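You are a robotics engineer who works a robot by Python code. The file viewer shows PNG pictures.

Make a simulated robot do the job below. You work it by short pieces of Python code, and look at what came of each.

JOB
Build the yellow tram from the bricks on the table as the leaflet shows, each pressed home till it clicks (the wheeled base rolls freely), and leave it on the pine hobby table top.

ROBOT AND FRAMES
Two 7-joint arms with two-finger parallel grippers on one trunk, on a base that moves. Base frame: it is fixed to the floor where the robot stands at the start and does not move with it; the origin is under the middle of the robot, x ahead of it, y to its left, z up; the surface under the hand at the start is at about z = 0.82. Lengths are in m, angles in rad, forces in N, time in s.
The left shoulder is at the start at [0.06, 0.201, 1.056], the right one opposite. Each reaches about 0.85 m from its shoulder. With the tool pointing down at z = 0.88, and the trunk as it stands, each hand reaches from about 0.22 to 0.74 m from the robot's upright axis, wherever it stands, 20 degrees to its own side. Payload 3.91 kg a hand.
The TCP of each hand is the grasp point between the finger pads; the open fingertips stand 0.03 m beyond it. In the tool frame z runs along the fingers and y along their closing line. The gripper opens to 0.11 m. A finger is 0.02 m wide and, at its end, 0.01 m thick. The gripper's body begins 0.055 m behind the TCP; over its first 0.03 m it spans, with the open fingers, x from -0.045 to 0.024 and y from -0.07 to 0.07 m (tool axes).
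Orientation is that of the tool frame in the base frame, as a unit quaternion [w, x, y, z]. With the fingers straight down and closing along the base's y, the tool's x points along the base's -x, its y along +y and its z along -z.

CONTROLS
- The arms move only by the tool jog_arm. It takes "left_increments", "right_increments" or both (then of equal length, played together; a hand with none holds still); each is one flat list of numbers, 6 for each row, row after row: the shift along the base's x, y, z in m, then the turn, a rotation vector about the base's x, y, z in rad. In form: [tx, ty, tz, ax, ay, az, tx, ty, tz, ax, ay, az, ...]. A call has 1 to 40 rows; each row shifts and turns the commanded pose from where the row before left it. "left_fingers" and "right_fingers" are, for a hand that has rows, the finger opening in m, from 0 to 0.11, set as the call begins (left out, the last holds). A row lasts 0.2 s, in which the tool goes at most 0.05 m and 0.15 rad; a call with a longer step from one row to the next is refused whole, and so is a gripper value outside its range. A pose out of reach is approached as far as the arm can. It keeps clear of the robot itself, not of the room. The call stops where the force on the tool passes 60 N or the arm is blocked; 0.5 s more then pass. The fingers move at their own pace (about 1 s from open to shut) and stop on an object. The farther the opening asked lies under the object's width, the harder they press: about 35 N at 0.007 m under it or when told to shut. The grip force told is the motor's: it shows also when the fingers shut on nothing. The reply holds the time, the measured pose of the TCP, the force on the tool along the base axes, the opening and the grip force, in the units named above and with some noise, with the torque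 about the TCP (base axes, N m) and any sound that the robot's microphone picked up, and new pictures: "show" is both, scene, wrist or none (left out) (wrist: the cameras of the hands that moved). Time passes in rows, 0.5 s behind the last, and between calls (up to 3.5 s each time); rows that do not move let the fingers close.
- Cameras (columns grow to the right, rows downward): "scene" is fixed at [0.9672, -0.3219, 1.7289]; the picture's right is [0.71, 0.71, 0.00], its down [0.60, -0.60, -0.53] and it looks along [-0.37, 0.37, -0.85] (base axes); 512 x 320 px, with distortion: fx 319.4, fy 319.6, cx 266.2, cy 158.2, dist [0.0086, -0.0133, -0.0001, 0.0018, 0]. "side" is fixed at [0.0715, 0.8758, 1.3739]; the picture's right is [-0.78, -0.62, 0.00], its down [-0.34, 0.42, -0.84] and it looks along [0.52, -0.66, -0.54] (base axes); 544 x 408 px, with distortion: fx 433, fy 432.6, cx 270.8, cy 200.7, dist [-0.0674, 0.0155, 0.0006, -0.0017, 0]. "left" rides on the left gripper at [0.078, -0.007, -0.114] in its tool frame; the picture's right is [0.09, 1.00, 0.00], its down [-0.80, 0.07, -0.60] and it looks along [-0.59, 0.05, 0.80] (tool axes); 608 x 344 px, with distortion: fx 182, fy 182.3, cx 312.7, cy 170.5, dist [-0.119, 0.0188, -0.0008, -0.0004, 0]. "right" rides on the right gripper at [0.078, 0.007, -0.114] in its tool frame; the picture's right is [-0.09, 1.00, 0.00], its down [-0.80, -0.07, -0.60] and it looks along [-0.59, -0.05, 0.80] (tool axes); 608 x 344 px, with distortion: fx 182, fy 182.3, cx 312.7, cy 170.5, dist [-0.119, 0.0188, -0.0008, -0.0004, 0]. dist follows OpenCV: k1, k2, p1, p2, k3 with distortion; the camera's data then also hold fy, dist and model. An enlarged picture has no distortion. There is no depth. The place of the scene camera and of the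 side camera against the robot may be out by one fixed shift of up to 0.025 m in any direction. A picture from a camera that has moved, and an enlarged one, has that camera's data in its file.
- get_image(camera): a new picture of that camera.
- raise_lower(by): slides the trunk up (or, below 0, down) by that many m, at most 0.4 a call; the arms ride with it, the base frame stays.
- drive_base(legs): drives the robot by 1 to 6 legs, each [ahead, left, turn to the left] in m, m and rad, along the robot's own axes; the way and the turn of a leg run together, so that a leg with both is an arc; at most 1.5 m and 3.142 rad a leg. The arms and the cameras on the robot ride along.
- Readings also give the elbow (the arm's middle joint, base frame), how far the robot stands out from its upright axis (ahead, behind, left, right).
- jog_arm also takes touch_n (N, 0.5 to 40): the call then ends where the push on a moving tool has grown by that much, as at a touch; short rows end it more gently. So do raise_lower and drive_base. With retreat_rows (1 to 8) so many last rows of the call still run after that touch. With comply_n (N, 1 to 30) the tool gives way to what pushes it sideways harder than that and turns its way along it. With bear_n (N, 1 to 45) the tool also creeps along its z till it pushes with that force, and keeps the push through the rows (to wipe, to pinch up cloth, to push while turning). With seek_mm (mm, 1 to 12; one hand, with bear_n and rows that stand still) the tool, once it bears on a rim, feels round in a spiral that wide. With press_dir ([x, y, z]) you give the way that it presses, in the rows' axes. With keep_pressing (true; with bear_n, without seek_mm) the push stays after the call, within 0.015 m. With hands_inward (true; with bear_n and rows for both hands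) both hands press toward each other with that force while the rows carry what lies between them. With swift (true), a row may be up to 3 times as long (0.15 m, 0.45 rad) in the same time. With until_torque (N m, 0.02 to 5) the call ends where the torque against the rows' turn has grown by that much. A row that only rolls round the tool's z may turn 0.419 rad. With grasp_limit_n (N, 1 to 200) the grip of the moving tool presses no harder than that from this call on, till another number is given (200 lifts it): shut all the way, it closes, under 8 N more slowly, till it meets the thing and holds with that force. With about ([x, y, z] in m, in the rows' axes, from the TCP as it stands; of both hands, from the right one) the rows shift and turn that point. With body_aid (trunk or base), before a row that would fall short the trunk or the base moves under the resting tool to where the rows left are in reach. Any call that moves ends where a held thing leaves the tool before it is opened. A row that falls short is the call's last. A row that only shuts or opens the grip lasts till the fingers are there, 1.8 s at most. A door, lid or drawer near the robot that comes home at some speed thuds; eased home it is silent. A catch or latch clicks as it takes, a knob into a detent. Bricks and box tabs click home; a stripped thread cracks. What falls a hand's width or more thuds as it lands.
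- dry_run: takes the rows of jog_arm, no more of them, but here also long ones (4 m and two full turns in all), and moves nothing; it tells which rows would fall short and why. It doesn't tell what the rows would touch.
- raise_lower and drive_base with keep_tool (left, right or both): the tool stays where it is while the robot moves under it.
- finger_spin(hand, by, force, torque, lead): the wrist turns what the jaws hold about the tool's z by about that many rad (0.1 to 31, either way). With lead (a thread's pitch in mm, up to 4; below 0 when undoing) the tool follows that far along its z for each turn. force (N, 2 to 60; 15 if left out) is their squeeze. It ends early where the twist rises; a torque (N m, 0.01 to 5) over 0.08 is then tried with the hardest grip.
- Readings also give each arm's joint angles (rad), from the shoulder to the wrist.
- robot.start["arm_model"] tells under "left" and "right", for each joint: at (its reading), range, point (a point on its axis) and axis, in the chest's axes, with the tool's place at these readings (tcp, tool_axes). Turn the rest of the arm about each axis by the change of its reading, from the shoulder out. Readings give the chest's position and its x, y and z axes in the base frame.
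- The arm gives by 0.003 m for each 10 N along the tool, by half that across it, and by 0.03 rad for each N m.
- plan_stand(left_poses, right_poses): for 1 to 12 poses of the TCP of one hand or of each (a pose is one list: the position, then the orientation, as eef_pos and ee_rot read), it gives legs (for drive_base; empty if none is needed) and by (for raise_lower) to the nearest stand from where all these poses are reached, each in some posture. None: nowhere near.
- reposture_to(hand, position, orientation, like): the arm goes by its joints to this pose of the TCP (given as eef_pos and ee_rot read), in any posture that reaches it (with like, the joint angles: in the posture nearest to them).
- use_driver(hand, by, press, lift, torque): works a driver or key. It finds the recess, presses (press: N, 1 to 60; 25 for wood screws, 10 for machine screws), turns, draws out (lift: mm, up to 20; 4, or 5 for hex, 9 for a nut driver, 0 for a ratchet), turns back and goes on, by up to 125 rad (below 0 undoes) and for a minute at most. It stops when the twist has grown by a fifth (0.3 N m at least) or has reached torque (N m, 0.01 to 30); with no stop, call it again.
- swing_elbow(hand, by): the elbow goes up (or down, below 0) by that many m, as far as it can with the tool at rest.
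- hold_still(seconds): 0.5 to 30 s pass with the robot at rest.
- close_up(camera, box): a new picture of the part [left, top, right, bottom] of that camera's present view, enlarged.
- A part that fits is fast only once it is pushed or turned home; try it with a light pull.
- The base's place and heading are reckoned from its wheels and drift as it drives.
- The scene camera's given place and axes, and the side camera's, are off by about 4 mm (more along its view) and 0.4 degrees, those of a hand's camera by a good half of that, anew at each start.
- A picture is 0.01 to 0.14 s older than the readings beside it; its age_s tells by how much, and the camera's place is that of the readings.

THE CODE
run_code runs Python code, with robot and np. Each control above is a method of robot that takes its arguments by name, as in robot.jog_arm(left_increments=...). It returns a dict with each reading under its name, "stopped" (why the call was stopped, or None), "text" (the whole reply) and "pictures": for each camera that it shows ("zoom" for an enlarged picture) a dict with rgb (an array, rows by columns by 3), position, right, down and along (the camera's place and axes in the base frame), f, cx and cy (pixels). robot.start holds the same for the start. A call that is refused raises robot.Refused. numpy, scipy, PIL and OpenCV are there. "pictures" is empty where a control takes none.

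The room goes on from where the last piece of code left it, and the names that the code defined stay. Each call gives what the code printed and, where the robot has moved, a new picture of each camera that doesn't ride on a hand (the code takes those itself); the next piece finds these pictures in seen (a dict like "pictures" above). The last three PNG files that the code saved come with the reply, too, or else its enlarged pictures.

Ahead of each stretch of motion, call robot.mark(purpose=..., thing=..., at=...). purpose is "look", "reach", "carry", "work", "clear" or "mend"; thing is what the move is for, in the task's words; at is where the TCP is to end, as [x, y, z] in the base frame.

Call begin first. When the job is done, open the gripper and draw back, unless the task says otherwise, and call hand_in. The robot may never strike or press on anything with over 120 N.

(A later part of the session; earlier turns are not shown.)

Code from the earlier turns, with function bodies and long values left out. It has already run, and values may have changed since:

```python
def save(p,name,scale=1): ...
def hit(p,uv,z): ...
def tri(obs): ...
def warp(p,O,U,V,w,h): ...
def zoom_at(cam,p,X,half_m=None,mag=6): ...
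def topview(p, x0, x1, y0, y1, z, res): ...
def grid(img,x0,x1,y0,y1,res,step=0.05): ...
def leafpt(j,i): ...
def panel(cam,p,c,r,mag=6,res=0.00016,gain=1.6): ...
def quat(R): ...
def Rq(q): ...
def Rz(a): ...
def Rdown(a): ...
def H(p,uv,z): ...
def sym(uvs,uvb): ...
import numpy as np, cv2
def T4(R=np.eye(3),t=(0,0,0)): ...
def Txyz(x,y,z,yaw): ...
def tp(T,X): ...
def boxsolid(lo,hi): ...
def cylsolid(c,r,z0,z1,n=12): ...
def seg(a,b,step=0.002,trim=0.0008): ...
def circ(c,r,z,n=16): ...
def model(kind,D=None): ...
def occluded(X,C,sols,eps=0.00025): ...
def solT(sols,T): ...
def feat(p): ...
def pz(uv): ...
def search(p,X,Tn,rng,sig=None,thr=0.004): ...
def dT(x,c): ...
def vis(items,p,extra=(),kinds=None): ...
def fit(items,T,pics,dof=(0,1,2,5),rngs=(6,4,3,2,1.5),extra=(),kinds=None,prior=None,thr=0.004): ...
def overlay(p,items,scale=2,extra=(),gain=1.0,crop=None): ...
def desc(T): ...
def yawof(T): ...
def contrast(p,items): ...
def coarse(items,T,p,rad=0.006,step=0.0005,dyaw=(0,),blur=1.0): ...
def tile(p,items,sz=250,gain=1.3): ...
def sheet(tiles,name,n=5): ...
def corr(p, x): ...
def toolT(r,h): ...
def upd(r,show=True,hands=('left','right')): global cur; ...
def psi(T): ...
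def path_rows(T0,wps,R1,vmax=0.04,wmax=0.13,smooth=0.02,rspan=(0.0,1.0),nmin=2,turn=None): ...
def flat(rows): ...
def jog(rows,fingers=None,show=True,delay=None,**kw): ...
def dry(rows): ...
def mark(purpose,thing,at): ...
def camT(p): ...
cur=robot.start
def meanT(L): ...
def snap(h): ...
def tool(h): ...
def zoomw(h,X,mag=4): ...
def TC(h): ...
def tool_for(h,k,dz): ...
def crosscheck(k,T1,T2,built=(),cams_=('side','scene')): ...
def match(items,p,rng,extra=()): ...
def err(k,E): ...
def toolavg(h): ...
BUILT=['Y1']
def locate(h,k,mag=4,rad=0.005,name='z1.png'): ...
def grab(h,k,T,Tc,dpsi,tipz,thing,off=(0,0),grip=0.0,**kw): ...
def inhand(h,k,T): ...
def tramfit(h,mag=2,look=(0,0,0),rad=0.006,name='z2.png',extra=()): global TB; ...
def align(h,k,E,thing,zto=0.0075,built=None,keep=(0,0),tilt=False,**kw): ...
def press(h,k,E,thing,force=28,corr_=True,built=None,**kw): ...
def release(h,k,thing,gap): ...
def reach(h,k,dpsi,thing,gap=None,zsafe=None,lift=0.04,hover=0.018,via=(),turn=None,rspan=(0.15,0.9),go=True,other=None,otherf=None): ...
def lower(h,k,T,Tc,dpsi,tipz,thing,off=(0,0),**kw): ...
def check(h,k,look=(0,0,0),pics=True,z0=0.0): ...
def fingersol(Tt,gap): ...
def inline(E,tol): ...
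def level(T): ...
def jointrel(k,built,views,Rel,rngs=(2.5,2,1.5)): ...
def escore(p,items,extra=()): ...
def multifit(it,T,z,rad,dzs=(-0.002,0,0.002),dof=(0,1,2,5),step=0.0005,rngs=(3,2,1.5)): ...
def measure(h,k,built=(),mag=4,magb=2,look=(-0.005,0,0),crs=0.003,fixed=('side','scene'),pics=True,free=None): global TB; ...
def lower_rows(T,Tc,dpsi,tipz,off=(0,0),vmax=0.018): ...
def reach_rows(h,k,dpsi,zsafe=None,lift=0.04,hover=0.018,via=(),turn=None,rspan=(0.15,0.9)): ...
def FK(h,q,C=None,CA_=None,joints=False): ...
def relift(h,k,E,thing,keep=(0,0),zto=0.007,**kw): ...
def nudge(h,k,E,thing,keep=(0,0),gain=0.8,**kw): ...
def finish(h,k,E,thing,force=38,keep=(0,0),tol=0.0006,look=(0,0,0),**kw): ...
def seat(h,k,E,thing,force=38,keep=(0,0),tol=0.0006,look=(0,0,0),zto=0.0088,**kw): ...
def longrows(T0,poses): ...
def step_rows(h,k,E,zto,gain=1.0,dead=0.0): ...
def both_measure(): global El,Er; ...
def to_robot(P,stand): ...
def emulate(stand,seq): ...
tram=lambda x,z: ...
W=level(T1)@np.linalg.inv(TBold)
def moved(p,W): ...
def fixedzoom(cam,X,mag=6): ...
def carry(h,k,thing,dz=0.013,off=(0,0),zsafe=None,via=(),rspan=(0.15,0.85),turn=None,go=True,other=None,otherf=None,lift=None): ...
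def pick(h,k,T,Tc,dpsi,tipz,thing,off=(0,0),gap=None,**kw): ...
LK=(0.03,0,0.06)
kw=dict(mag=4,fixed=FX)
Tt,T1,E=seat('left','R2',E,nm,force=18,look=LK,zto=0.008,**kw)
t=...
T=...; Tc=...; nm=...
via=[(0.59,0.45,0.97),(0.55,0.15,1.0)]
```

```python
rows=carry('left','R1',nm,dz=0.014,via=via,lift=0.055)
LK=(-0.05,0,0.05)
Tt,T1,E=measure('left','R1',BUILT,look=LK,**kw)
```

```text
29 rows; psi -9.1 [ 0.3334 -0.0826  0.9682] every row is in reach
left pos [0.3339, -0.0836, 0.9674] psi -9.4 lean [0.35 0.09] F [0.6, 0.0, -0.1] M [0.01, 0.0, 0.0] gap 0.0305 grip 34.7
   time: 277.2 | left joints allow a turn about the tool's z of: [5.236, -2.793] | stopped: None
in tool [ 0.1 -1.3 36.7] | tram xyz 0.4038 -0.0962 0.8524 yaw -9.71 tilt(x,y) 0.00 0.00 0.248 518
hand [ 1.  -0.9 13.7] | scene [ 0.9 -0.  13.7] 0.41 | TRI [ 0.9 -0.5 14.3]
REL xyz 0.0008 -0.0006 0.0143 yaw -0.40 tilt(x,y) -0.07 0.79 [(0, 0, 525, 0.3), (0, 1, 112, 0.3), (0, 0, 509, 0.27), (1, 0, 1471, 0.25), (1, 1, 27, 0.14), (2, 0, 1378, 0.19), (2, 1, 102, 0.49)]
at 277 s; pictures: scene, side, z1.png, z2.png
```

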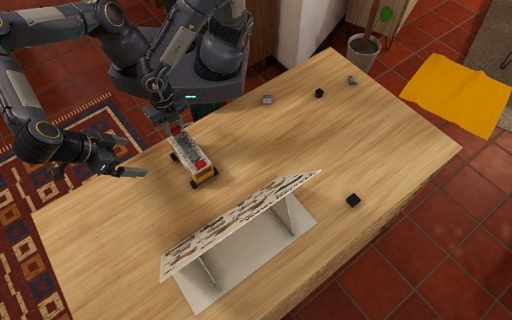

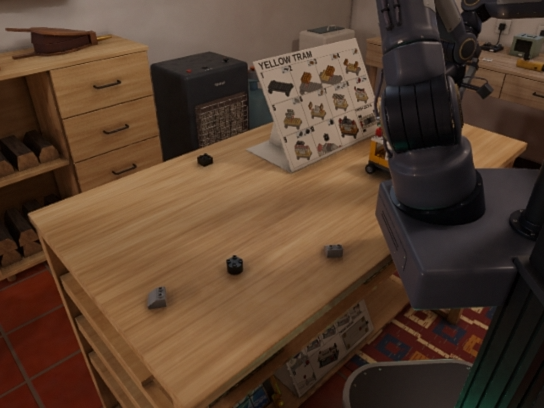

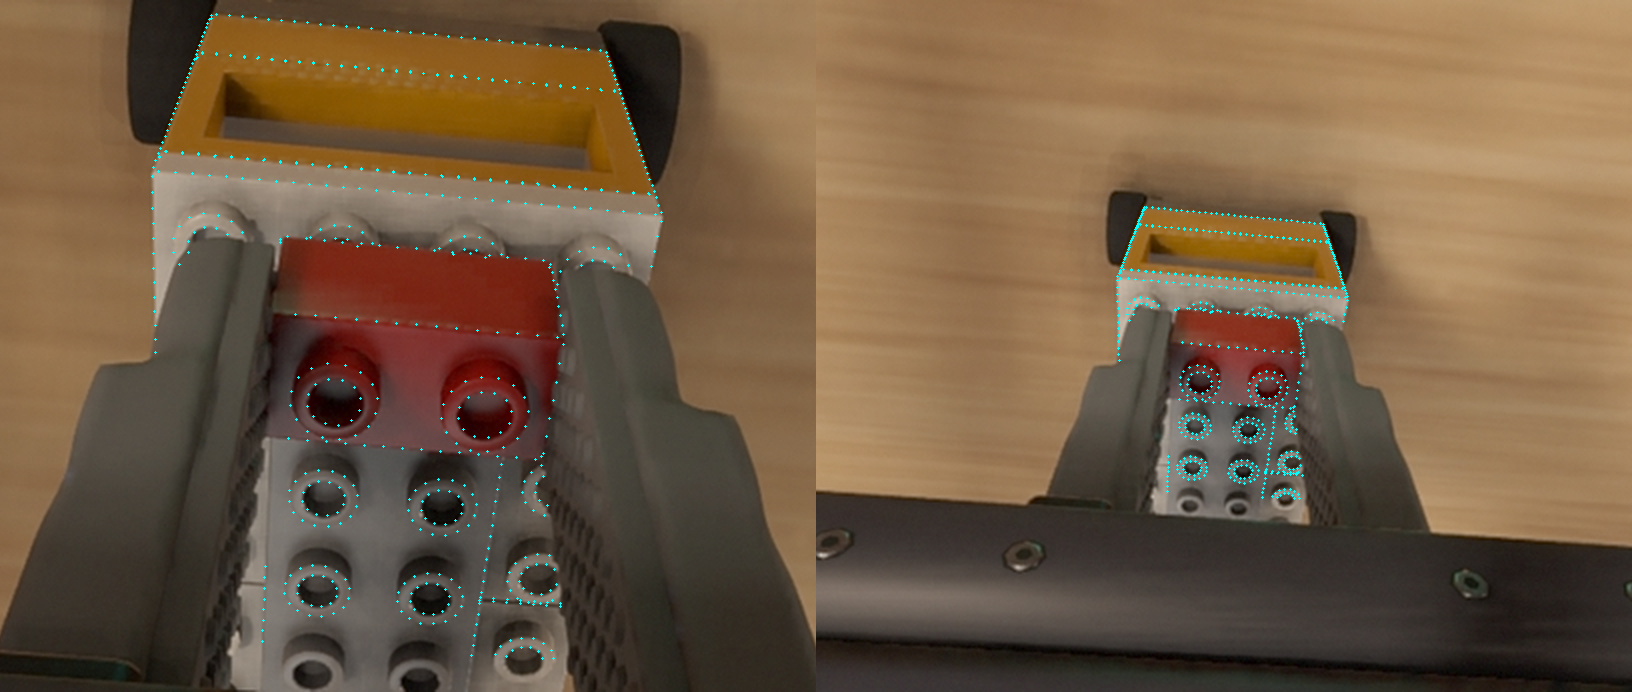

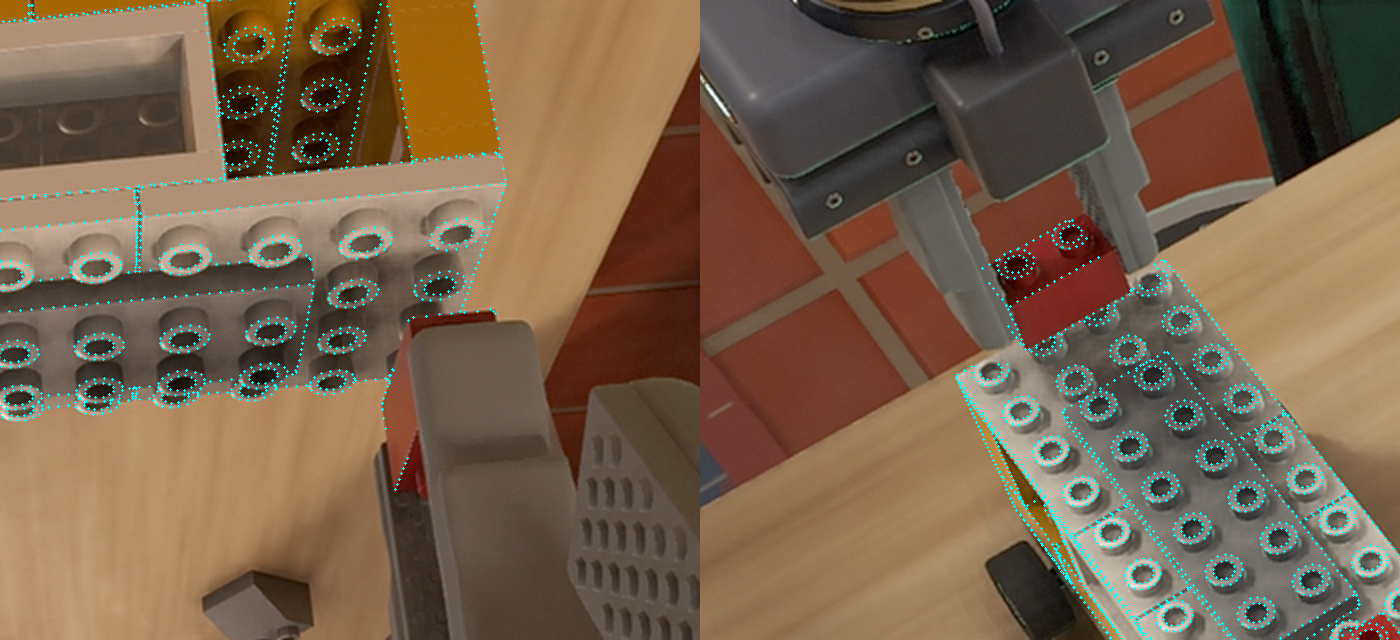

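```python
Tt,T1,E=seat('left','R1',E,nm,force=18,look=LK,zto=0.008,**kw)
```

```text
left pos [0.3315, -0.0834, 0.9616] psi -8.9 lean [ 0.23 -0.02] F [-0.6, -0.5, -0.7] M [-0.01, -0.03, -0.01] gap 0.0305 grip 34.9
   time: 278.1 | left joints allow a turn about the tool's z of: [5.236, -2.793] | stopped: None
in tool [ 0.4 -1.2 36.5] | tram xyz 0.4027 -0.0976 0.8526 yaw -9.65 tilt(x,y) 0.00 0.00 0.243 489
hand [0.1 0.6 7.9] | right [0.5 0.9 7.9] 0.26 | scene [-0.1  1.2  7.9] 0.36 | TRI [-0.   0.8  8.2]
REL xyz 0.0000 0.0008 0.0082 yaw 0.24 tilt(x,y) -0.36 0.49 [(0, 0, 489, 0.34), (0, 1, 114, 0.31), (0, 0, 483, 0.37), (1, 0, 1505, 0.27), (1, 1, 44, 0.24), (2, 0, 1426, 0.21), (2, 1, 102, 0.42)]
left pos [0.3326, -0.0847, 0.9599] psi -8.9 lean [0.24 0.1 ] F [0.8, -0.5, -1.1] M [0.02, 0.02, -0.01] gap 0.0305 grip 35.1
   time: 278.8 | left joints allow a turn about the tool's z of: [5.236, -2.793] | stopped: None
in tool [ 0.4 -1.3 36.4] | tram xyz 0.4029 -0.0972 0.8528 yaw -9.77 tilt(x,y) 0.00 0.00 0.256 482
hand [0.3 0.  5.6] | scene [-0.2  0.4  5.6] 0.36 | TRI [0.  0.2 5.9]
REL xyz 0.0001 0.0002 0.0058 yaw 0.05 tilt(x,y) 0.08 0.62 [(0, 0, 489, 0.3), (0, 1, 112, 0.3), (0, 0, 472, 0.32), (1, 0, 1500, 0.26), (1, 1, 30, 0.28), (2, 0, 1391, 0.2), (2, 1, 99, 0.51)]
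left pos [0.333, -0.0832, 0.9535] psi -8.8 lean [ 0.23 -0.02] F [-0.1, -0.9, 0.0] M [-0.02, 0.02, 0.0] gap 0.0305 grip 34.8
   time: 280.9 | left joints allow a turn about the tool's z of: [5.236, -2.793] | heard: click | stopped in row 8 (left hand): the force on the tool changed by as much as was asked; the commanded pose now lies on the row's line, as far along as the tool got | stopped: stopped in row 8 (left hand): the force on the tool changed by as much as was asked; the commanded pose now lies on the row's line, as far along as the tool got
in tool [ 0.2 -1.2 36.6] | tram xyz 0.4036 -0.0960 0.8534 yaw -9.79 tilt(x,y) 0.00 0.00 0.244 452
hand [ 0.  -0.3 -0.1] | scene [-0.  -0.  -0.1] 0.38 | TRI [-0.  -0.2  0.1]
REL xyz -0.0000 -0.0001 0.0001 yaw 0.22 tilt(x,y) -0.33 0.77 [(0, 0, 446, 0.31), (0, 1, 113, 0.31), (0, 0, 449, 0.33), (1, 0, 1569, 0.26), (1, 1, 34, 0.19), (2, 0, 1460, 0.2), (2, 1, 101, 0.38)]
at 281 s; pictures: scene, side, z1.png, z2.png
```

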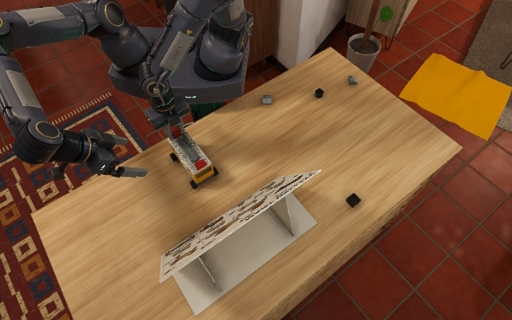

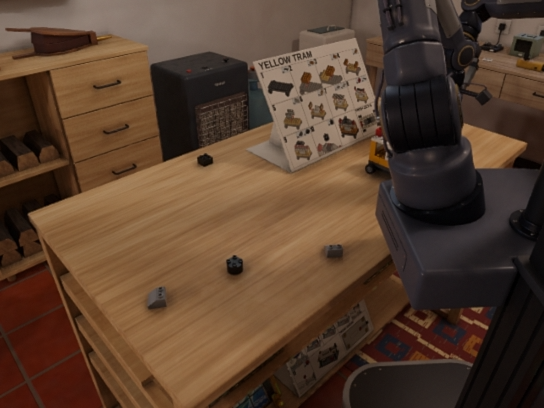

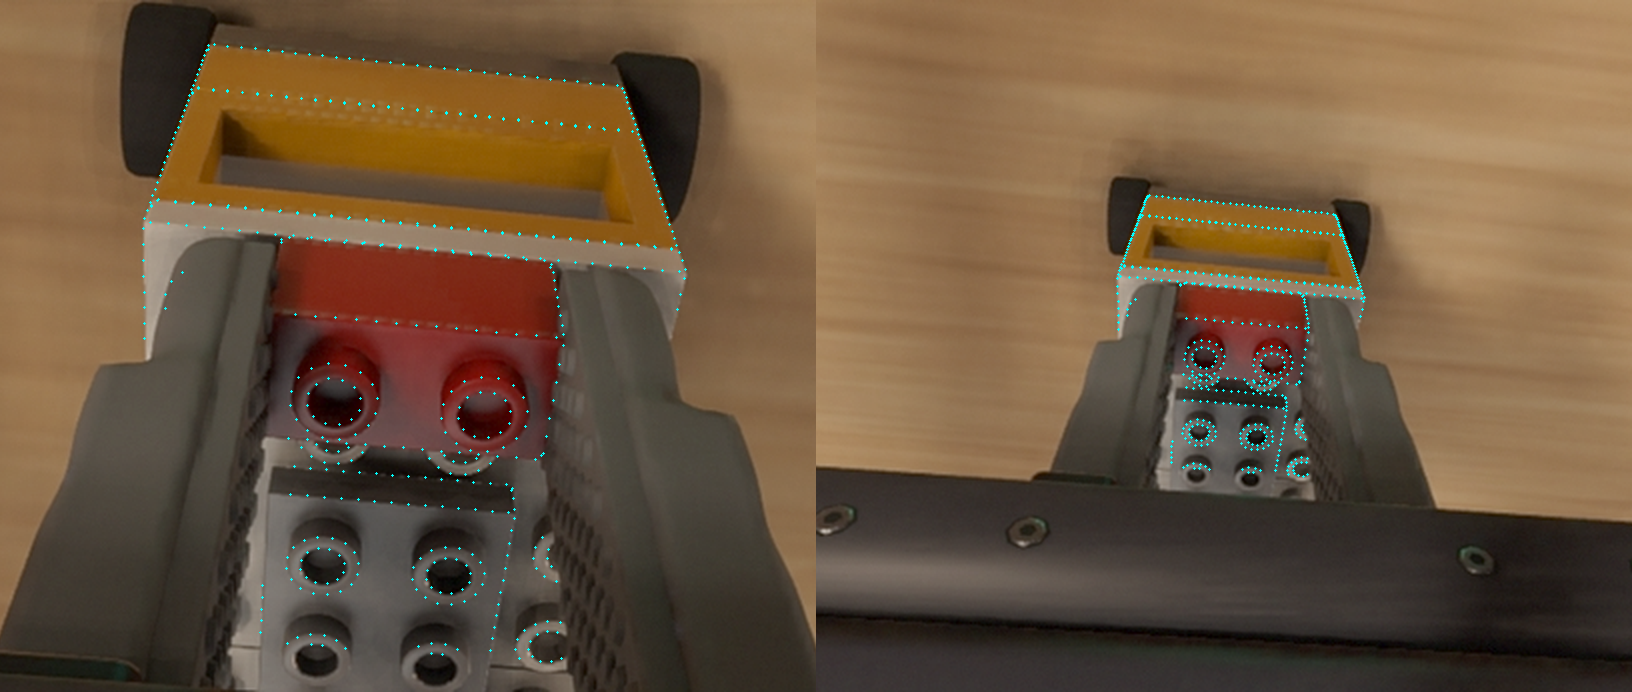

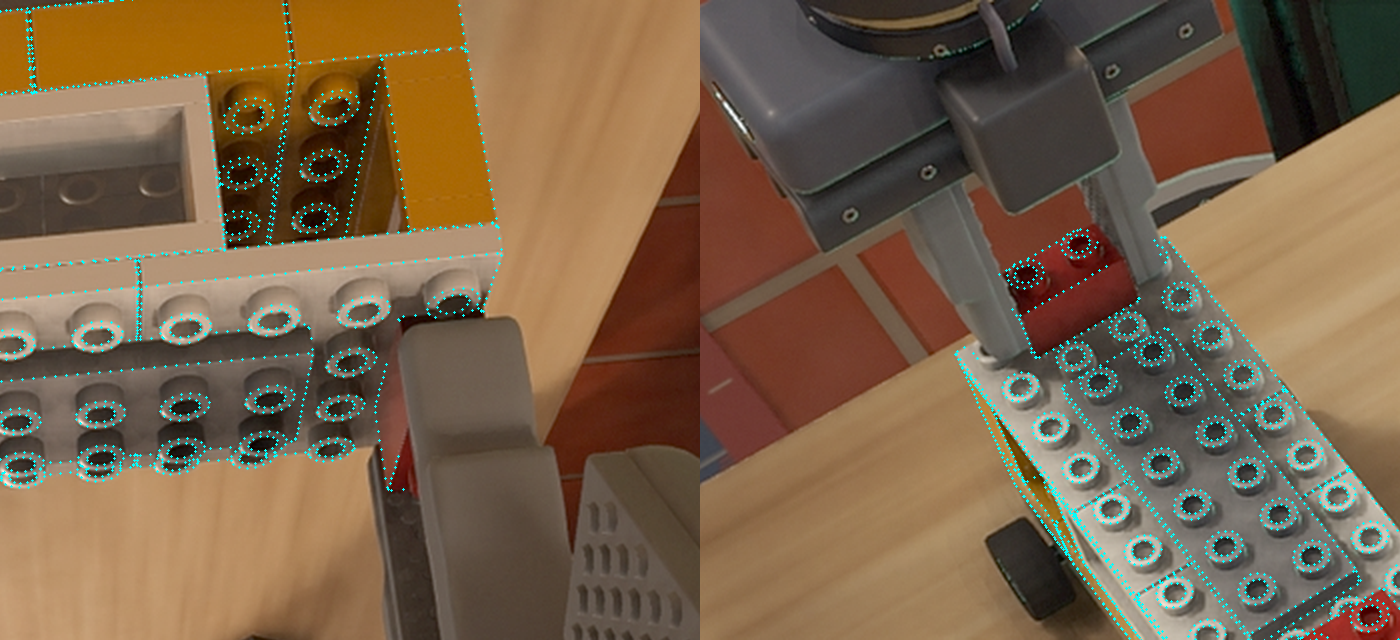

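```python
via=[(0.54,0.14,1.0),(0.70,0.21,0.96)]
rows=reach_rows('left','K',0,lift=0.045,via=via); t=dry({'left':rows}); print(len(rows),t)
print(cur.get('left_elbow'), [k for k in cur.keys()])
if t.startswith('every row'):
    release('left','R1',nm,0.055)
    nm='black 2x2 brick'
    T,Tc=reach('left','K',0,nm,lift=0.045,via=via,go=False) or (None,None)
```

```text
21 every row is in reach
[0.427, 0.082, 1.3966] ['stopped', 'text', 'time', 'left_eef_pos', 'left_ee_rot', 'left_wrist_force', 'left_ft_torque', 'left_finger_gap', 'left_grip_force', 'left_joint angles', 'left_elbow', 'right_eef_pos', 'right_ee_rot', 'right_wrist_force', 'right_ft_torque', 'right_finger_gap', 'right_grip_force', 'right_joint angles', 'right_elbow', "left joints allow a turn about the tool's z of", 'trunk travel left (down, up)', 'robot x, y, heading', 'stands out', 'chest position', 'chest axes', 'heard', 'stopped in row 8 (left hand)', 'pictures']
21 rows [0.8602 0.1566 0.8917] every row is in reach
at 282 s; pictures: scene, side
```

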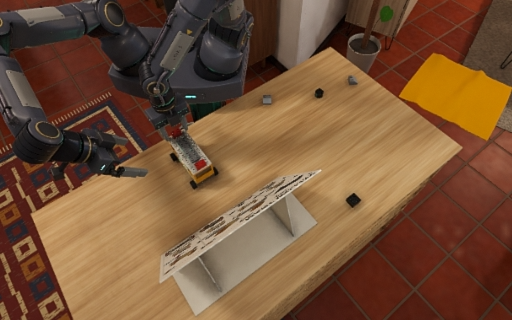

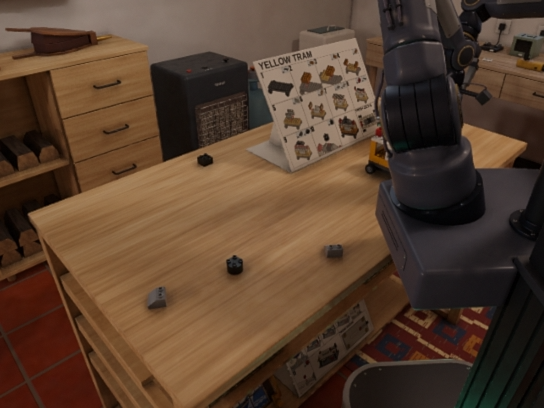

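```python
a=robot.close_up(camera='scene',box=[275,155,375,230])['pictures']['zoom']; b=robot.close_up(camera='side',box=[185,50,325,180])['pictures']['zoom']
save(a,'a.png',2); save(b,'p1.png',2); print(a['rgb'].shape,b['rgb'].shape)
```

```text
(320, 512, 3) (410, 544, 3)
at 282 s; pictures: a.png, p1.png
```

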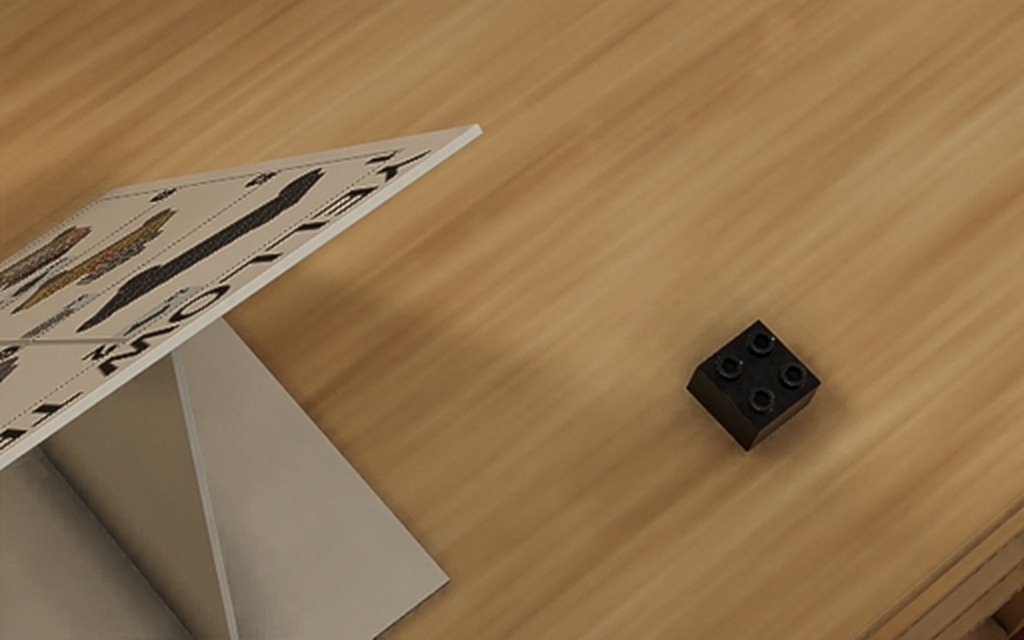

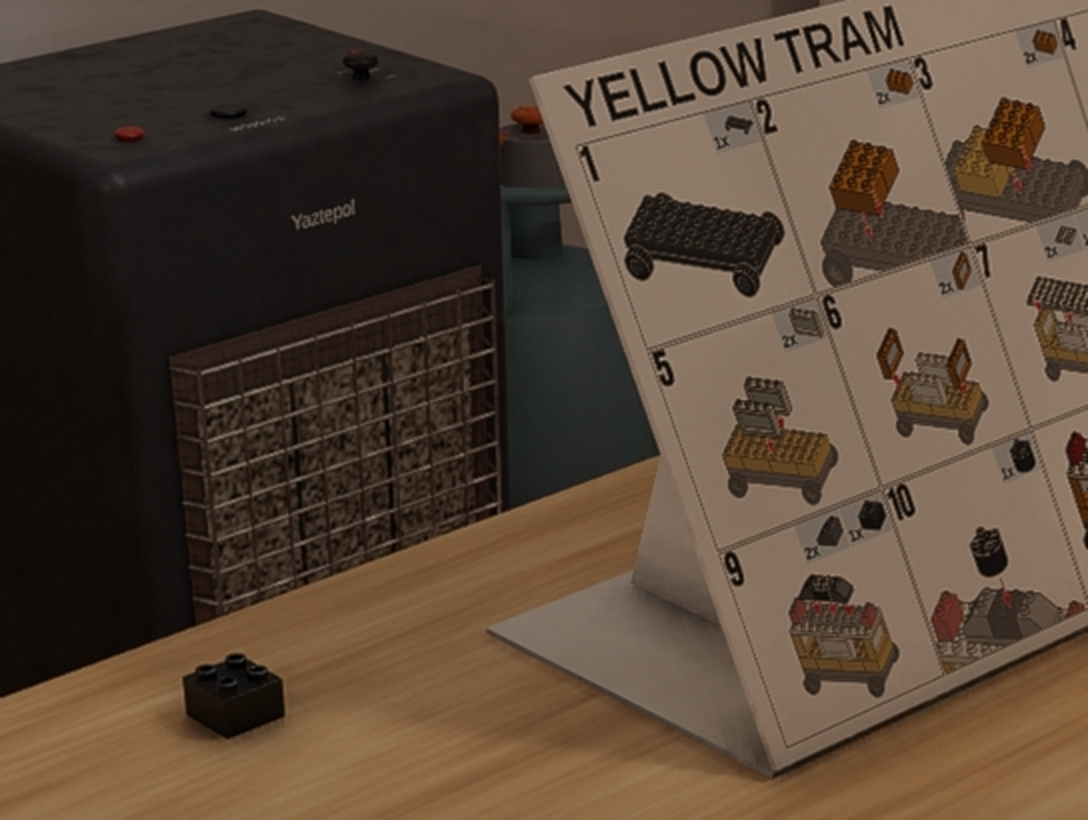

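```python
def ray_(p,u,v):
    d=np.array(p['along'])+np.array(p['right'])*(u-p['cx'])/p['f']+np.array(p['down'])*(v-p['cy'])/p['f']
    return np.array(p['position']),d/np.linalg.norm(d)
def tri_(rs):
    A_=np.zeros((3,3)); b_=np.zeros(3)
    for c,v in rs: Mx=np.eye(3)-np.outer(v,v); A_+=Mx; b_+=Mx@c
    return np.linalg.solve(A_,b_)
for n,(p,q) in dict(top=((478,127),(533,77)),base=((449,579),(487,630)),front=((117,187),(773,773)),K=((760,372),(233,680))).items():
    X=tri_([ray_(a,p[0]/2,p[1]/2),ray_(b,q[0]/2,q[1]/2)]); print(n,np.round(X,3),np.round(tp(W,X),3))
```

```text
top [0.797 0.033 1.079] [0.794 0.015 1.079]
base [0.837 0.028 0.816] [0.834 0.009 0.816]
front [0.649 0.058 0.819] [0.647 0.044 0.819]
K [0.868 0.161 0.833] [0.87  0.14  0.833]
at 282 s; pictures: none, as the robot has not moved
```

```python
T,Tc=reach('left','K',0,nm,lift=0.045,via=via)
```

```text
21 rows [0.8602 0.1566 0.8917] every row is in reach
left pos [0.8592, 0.1571, 0.8913] psi -10.2 lean [-0.09  0.24] F [-0.3, 0.0, 0.3] M [0.0, 0.0, 0.01] gap 0.0552 grip 0.0
   time: 286.7 | left joints allow a turn about the tool's z of: [3.316, -3.316] | stopped: None
K xyz 0.8626 0.1568 0.8211 yaw -10.30 tilt(x,y) 0.00 0.00 0.248 209 was [0.8602 0.1566]
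at 287 s; pictures: scene, side, z1.png
```

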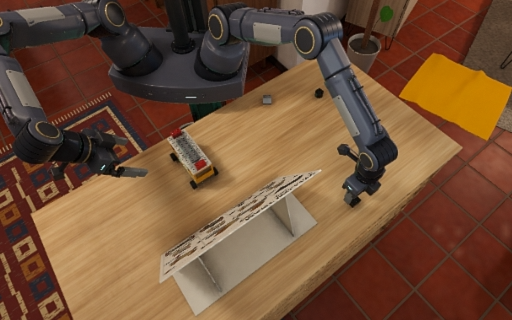

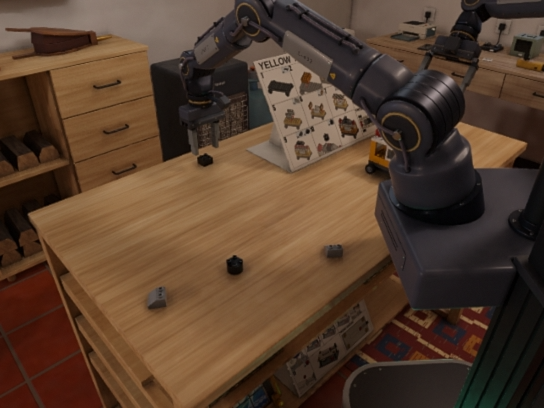

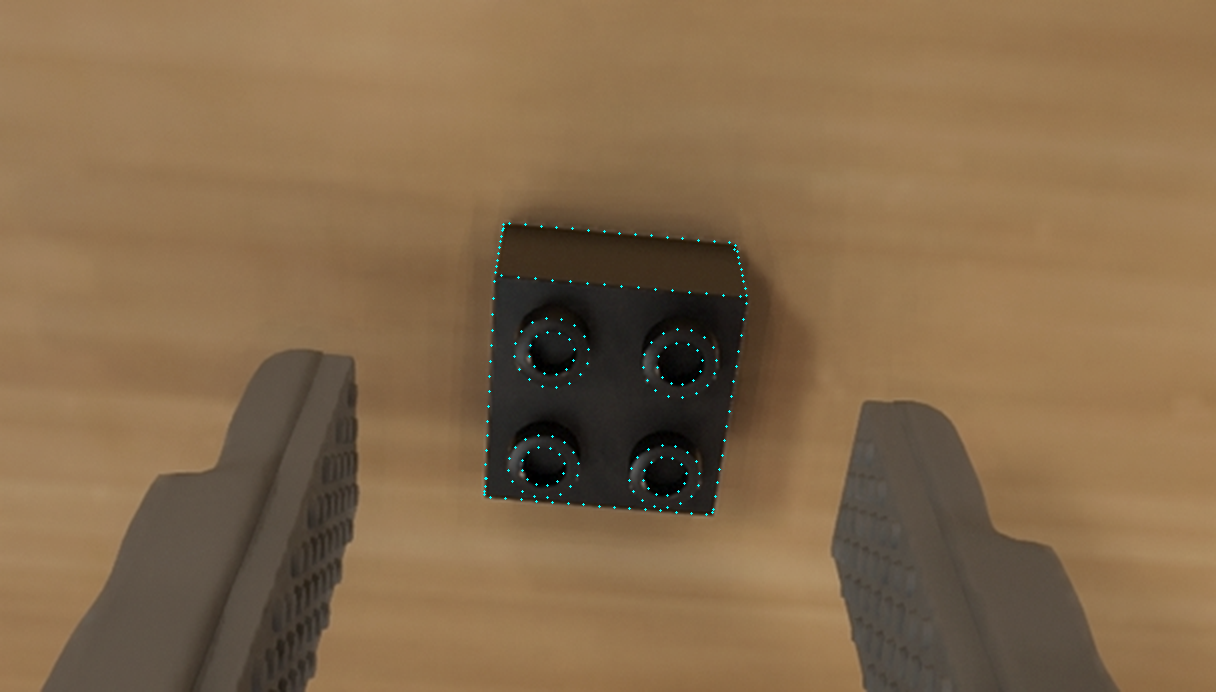

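```python
T2=pick('left','K',T,Tc,0,0.004,nm)
via=[(0.70,0.21,0.965),(0.53,0.13,1.005)]
rows=carry('left','K',nm,dz=0.014,via=via,lift=0.05,go=False)
```

```text
left pos [0.8647, 0.1557, 0.8545] psi -10.6 lean [-0.11  0.01] F [0.0, -0.3, -0.3] M [0.04, 0.0, 0.03] gap 0.0552 grip 0.1
   time: 288.8 | left joints allow a turn about the tool's z of: [3.316, -3.316] | stopped: None
left pos [0.8629, 0.1559, 0.8546] psi -10.6 lean [-0.11  0.01] F [-0.9, -0.2, 0.3] M [0.01, 0.03, 0.0] gap 0.0305 grip 35.0
   time: 290.1 | left joints allow a turn about the tool's z of: [3.316, -3.316] | stopped: None
held xyz 0.8607 0.1546 0.8207 yaw -10.85 tilt(x,y) 0.00 0.00 0.29 | in tool [ 1.3 -1.1 33.6] tilt [ 0.17 -0.  ]
22 rows; psi -9.4 [ 0.4052 -0.0948  0.9713] every row is in reach
at 290 s; pictures: scene, side, z1.png
```

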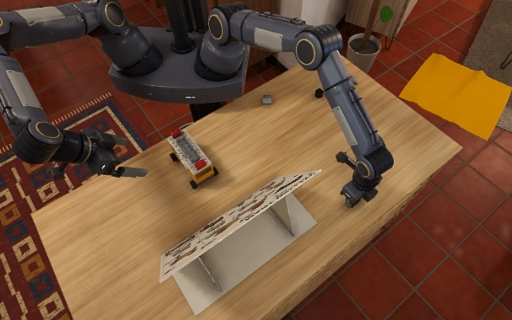

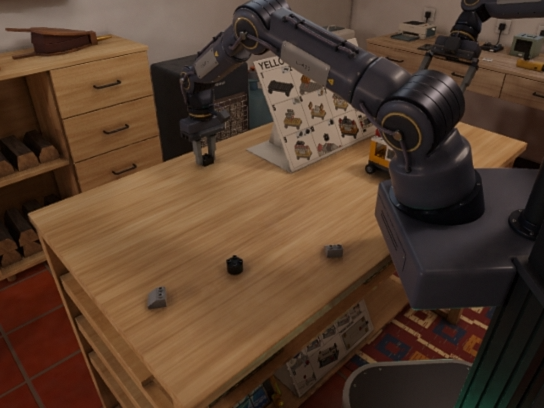

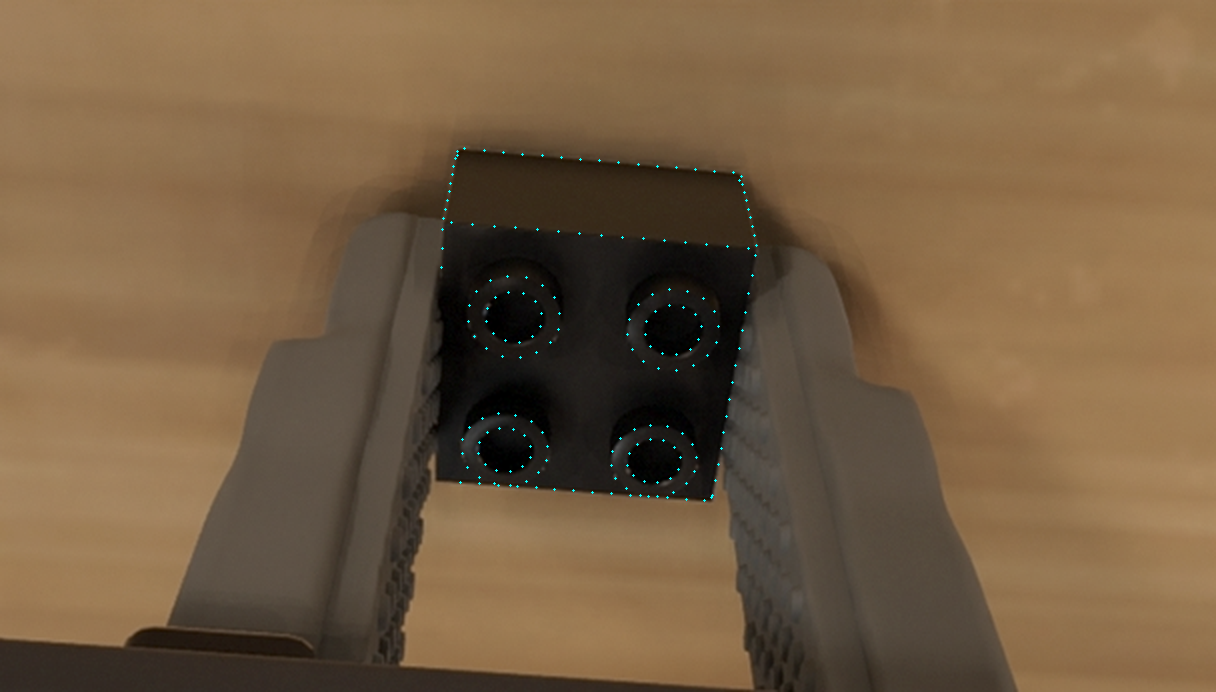

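```python
rows=carry('left','K',nm,dz=0.014,via=via,lift=0.05)
LK=(-0.02,0,0.07)
Tt,T1,E=measure('left','K',BUILT,look=LK,**kw)
```

```text
22 rows; psi -9.4 [ 0.4052 -0.0948  0.9713] every row is in reach
left pos [0.4047, -0.0944, 0.9732] psi -9.5 lean [ 0.11 -0.01] F [-0.1, 0.1, 0.1] M [0.01, -0.01, -0.01] gap 0.0305 grip 35.3
   time: 294.9 | left joints allow a turn about the tool's z of: [5.061, -2.967] | stopped: None
in tool [ 1.3 -1.2 33.5] | tram xyz 0.4028 -0.0966 0.8524 yaw -9.61 tilt(x,y) 0.00 0.00 0.257 1021
hand [-0.8  0.9 16.4] | right [-0.9  1.3 16.4] 0.23 | scene [-1.   0.5 16.4] 0.32 | TRI [-0.9  0.7 16.6]
REL xyz -0.0009 0.0007 0.0165 yaw -0.20 tilt(x,y) -0.44 0.15 [(0, 0, 449, 0.3), (0, 1, 187, 0.39), (0, 0, 1055, 0.25), (1, 0, 1871, 0.28), (1, 1, 83, 0.27), (2, 0, 1348, 0.24), (2, 1, 103, 0.45)]
at 295 s; pictures: scene, side, z1.png, z2.png
```

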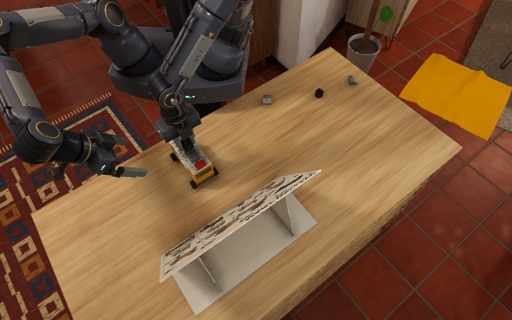

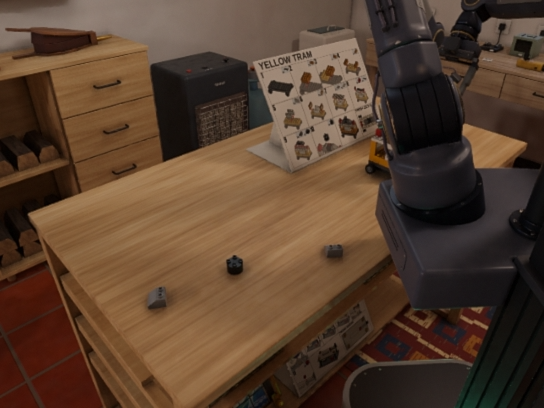

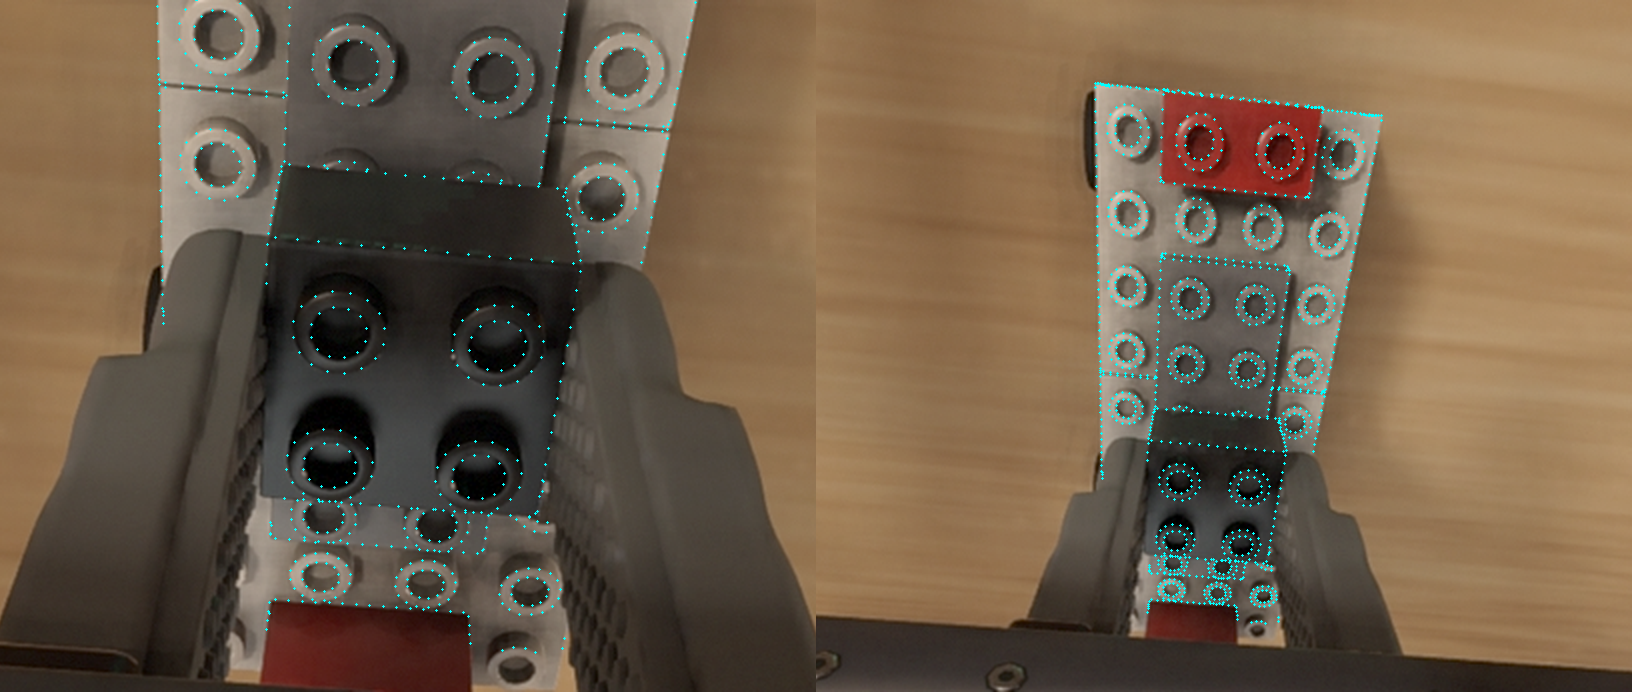

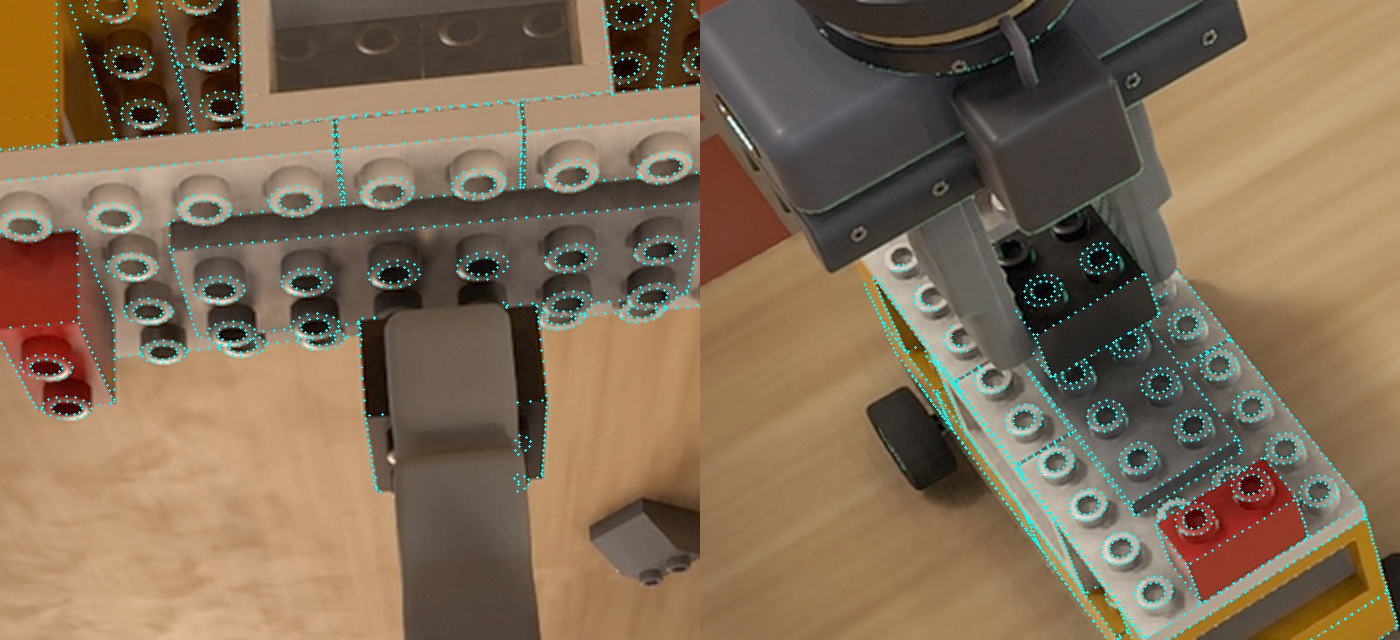

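```python
Tt,T1,E=seat('left','K',E,nm,force=33,look=LK,zto=0.008,**kw)
```

```text
left pos [0.4058, -0.0944, 0.9656] psi -9.1 lean [ 0.11 -0.12] F [0.2, -0.9, -0.5] M [0.02, 0.01, 0.0] gap 0.0305 grip 35.1
   time: 295.9 | left joints allow a turn about the tool's z of: [5.061, -2.967] | stopped: None
in tool [ 1.4 -1.1 33.3] | tram xyz 0.4031 -0.0949 0.8536 yaw -9.76 tilt(x,y) 0.00 0.00 0.253 997
hand [0.4 0.7 8.2] | right [0.5 1.  8.2] 0.24 | scene [0.1 0.5 8.2] 0.36 | TRI [0.4 0.6 8.4]
REL xyz 0.0004 0.0006 0.0083 yaw 0.41 tilt(x,y) -0.37 0.05 [(0, 0, 445, 0.28), (0, 1, 192, 0.42), (0, 0, 995, 0.25), (1, 0, 1948, 0.28), (1, 1, 82, 0.23), (2, 0, 1294, 0.23), (2, 1, 110, 0.39)]
left pos [0.4058, -0.0954, 0.9565] psi -9.1 lean [0. 0.] F [-0.4, -0.8, 0.9] M [-0.01, 0.07, 0.01] gap 0.0305 grip 34.9
   time: 298.8 | left joints allow a turn about the tool's z of: [5.061, -2.967] | heard: click | stopped in row 12 (left hand): the force on the tool changed by as much as was asked; the commanded pose now lies on the row's line, as far along as the tool got | stopped: stopped in row 12 (left hand): the force on the tool changed by as much as was asked; the commanded pose now lies on the row's line, as far along as the tool got
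in tool [ 1.5 -1.  33.1] | tram xyz 0.4023 -0.0962 0.8536 yaw -9.39 tilt(x,y) 0.00 0.00 0.252 926
hand [-0.   0.2  0.3] | right [0.1 0.1 0.3] 0.25 | scene [ 0.1 -0.1  0.3] 0.34 | TRI [0.  0.1 0.2]
REL xyz 0.0000 0.0001 0.0001 yaw 0.07 tilt(x,y) -0.27 -0.13 [(0, 0, 386, 0.32), (0, 1, 190, 0.39), (0, 0, 923, 0.24), (1, 0, 2087, 0.27), (1, 1, 83, 0.21), (2, 0, 1296, 0.25), (2, 1, 103, 0.45)]
at 299 s; pictures: scene, side, z1.png, z2.png
```

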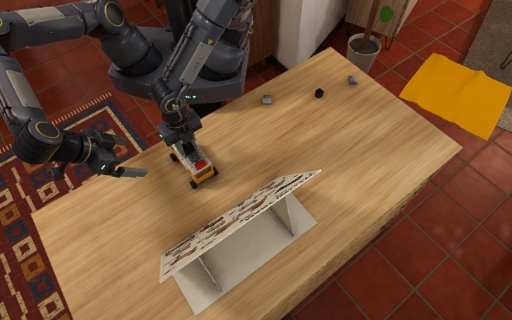

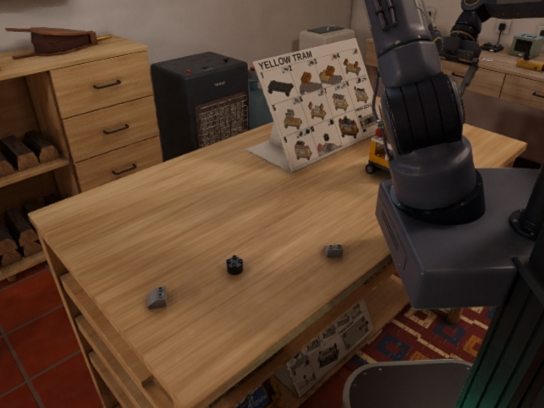

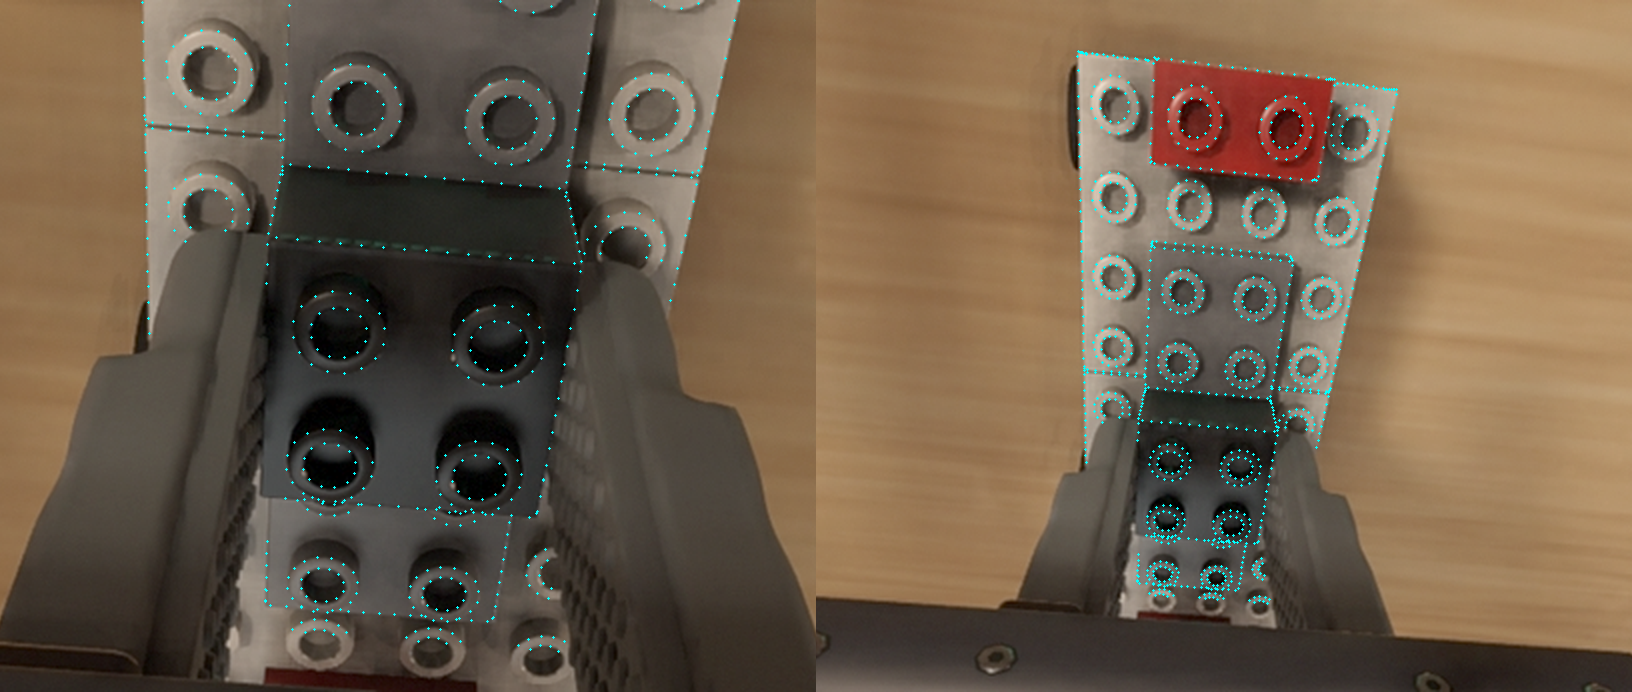

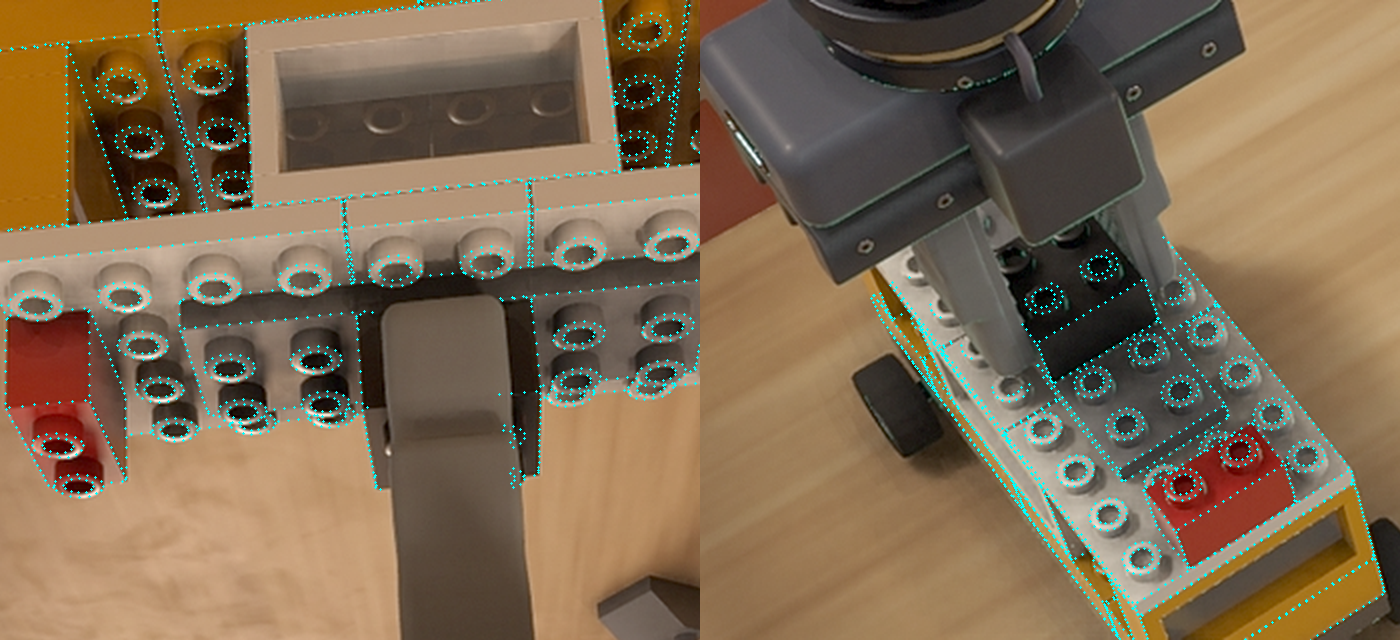

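```python
for k,dps,via in [('S2',0,[(0.55,0.15,1.0),(0.60,0.42,0.97)]),('S2',-np.pi,[(0.55,0.15,1.0),(0.60,0.42,0.97)]),('O',0,[(0.55,0.15,1.0),(0.56,0.35,0.97)]),('O',np.pi/2,[(0.55,0.15,1.0),(0.56,0.35,0.97)]),('S1',0,[(0.52,0.12,1.0)]),('S1',np.pi,[(0.52,0.12,1.0)])]:
    rows=reach_rows('left',k,dps,lift=0.045,via=via); rows=np.vstack([rows,[0,0,-0.037,0,0,0]])
    print(k,round(np.degrees(dps)),len(rows),dry({'left':rows})[:420])
print(cur['chest position'],cur['stands out'],cur['robot x, y, heading'],cur['trunk travel left (down, up)'])
```

```text
S2 0 25 every row is in reach
S2 -180 31 every row is in reach
O 0 20 every row is in reach
O 90 25 every row is in reach
S1 0 18 left hand would fall short: row 14, 15, 16 (row 14: joint 4 at its end (1 is at the shoulder); short by 0.024 m and 0.035 rad; the last pose is in reach with the trunk moved by -0.3 m; with body_aid the robot looks for a place from which the rows are in reach)
S1 180 28 left hand would fall short: row 23, 24, 25, 26 (row 23: joint 4 at its end (1 is at the shoulder); short by 0.006 m and 0.035 rad; the last pose is in reach with the trunk moved by -0.3 m; with body_aid the robot looks for a place from which the rows are in reach)
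[0.0871, 0.1505, 1.1288] [0.637, 0.288, 0.342, 0.381] [0.0851, 0.1389, -0.89] [-0.573, 0.017]
at 299 s; pictures: scene, side
```

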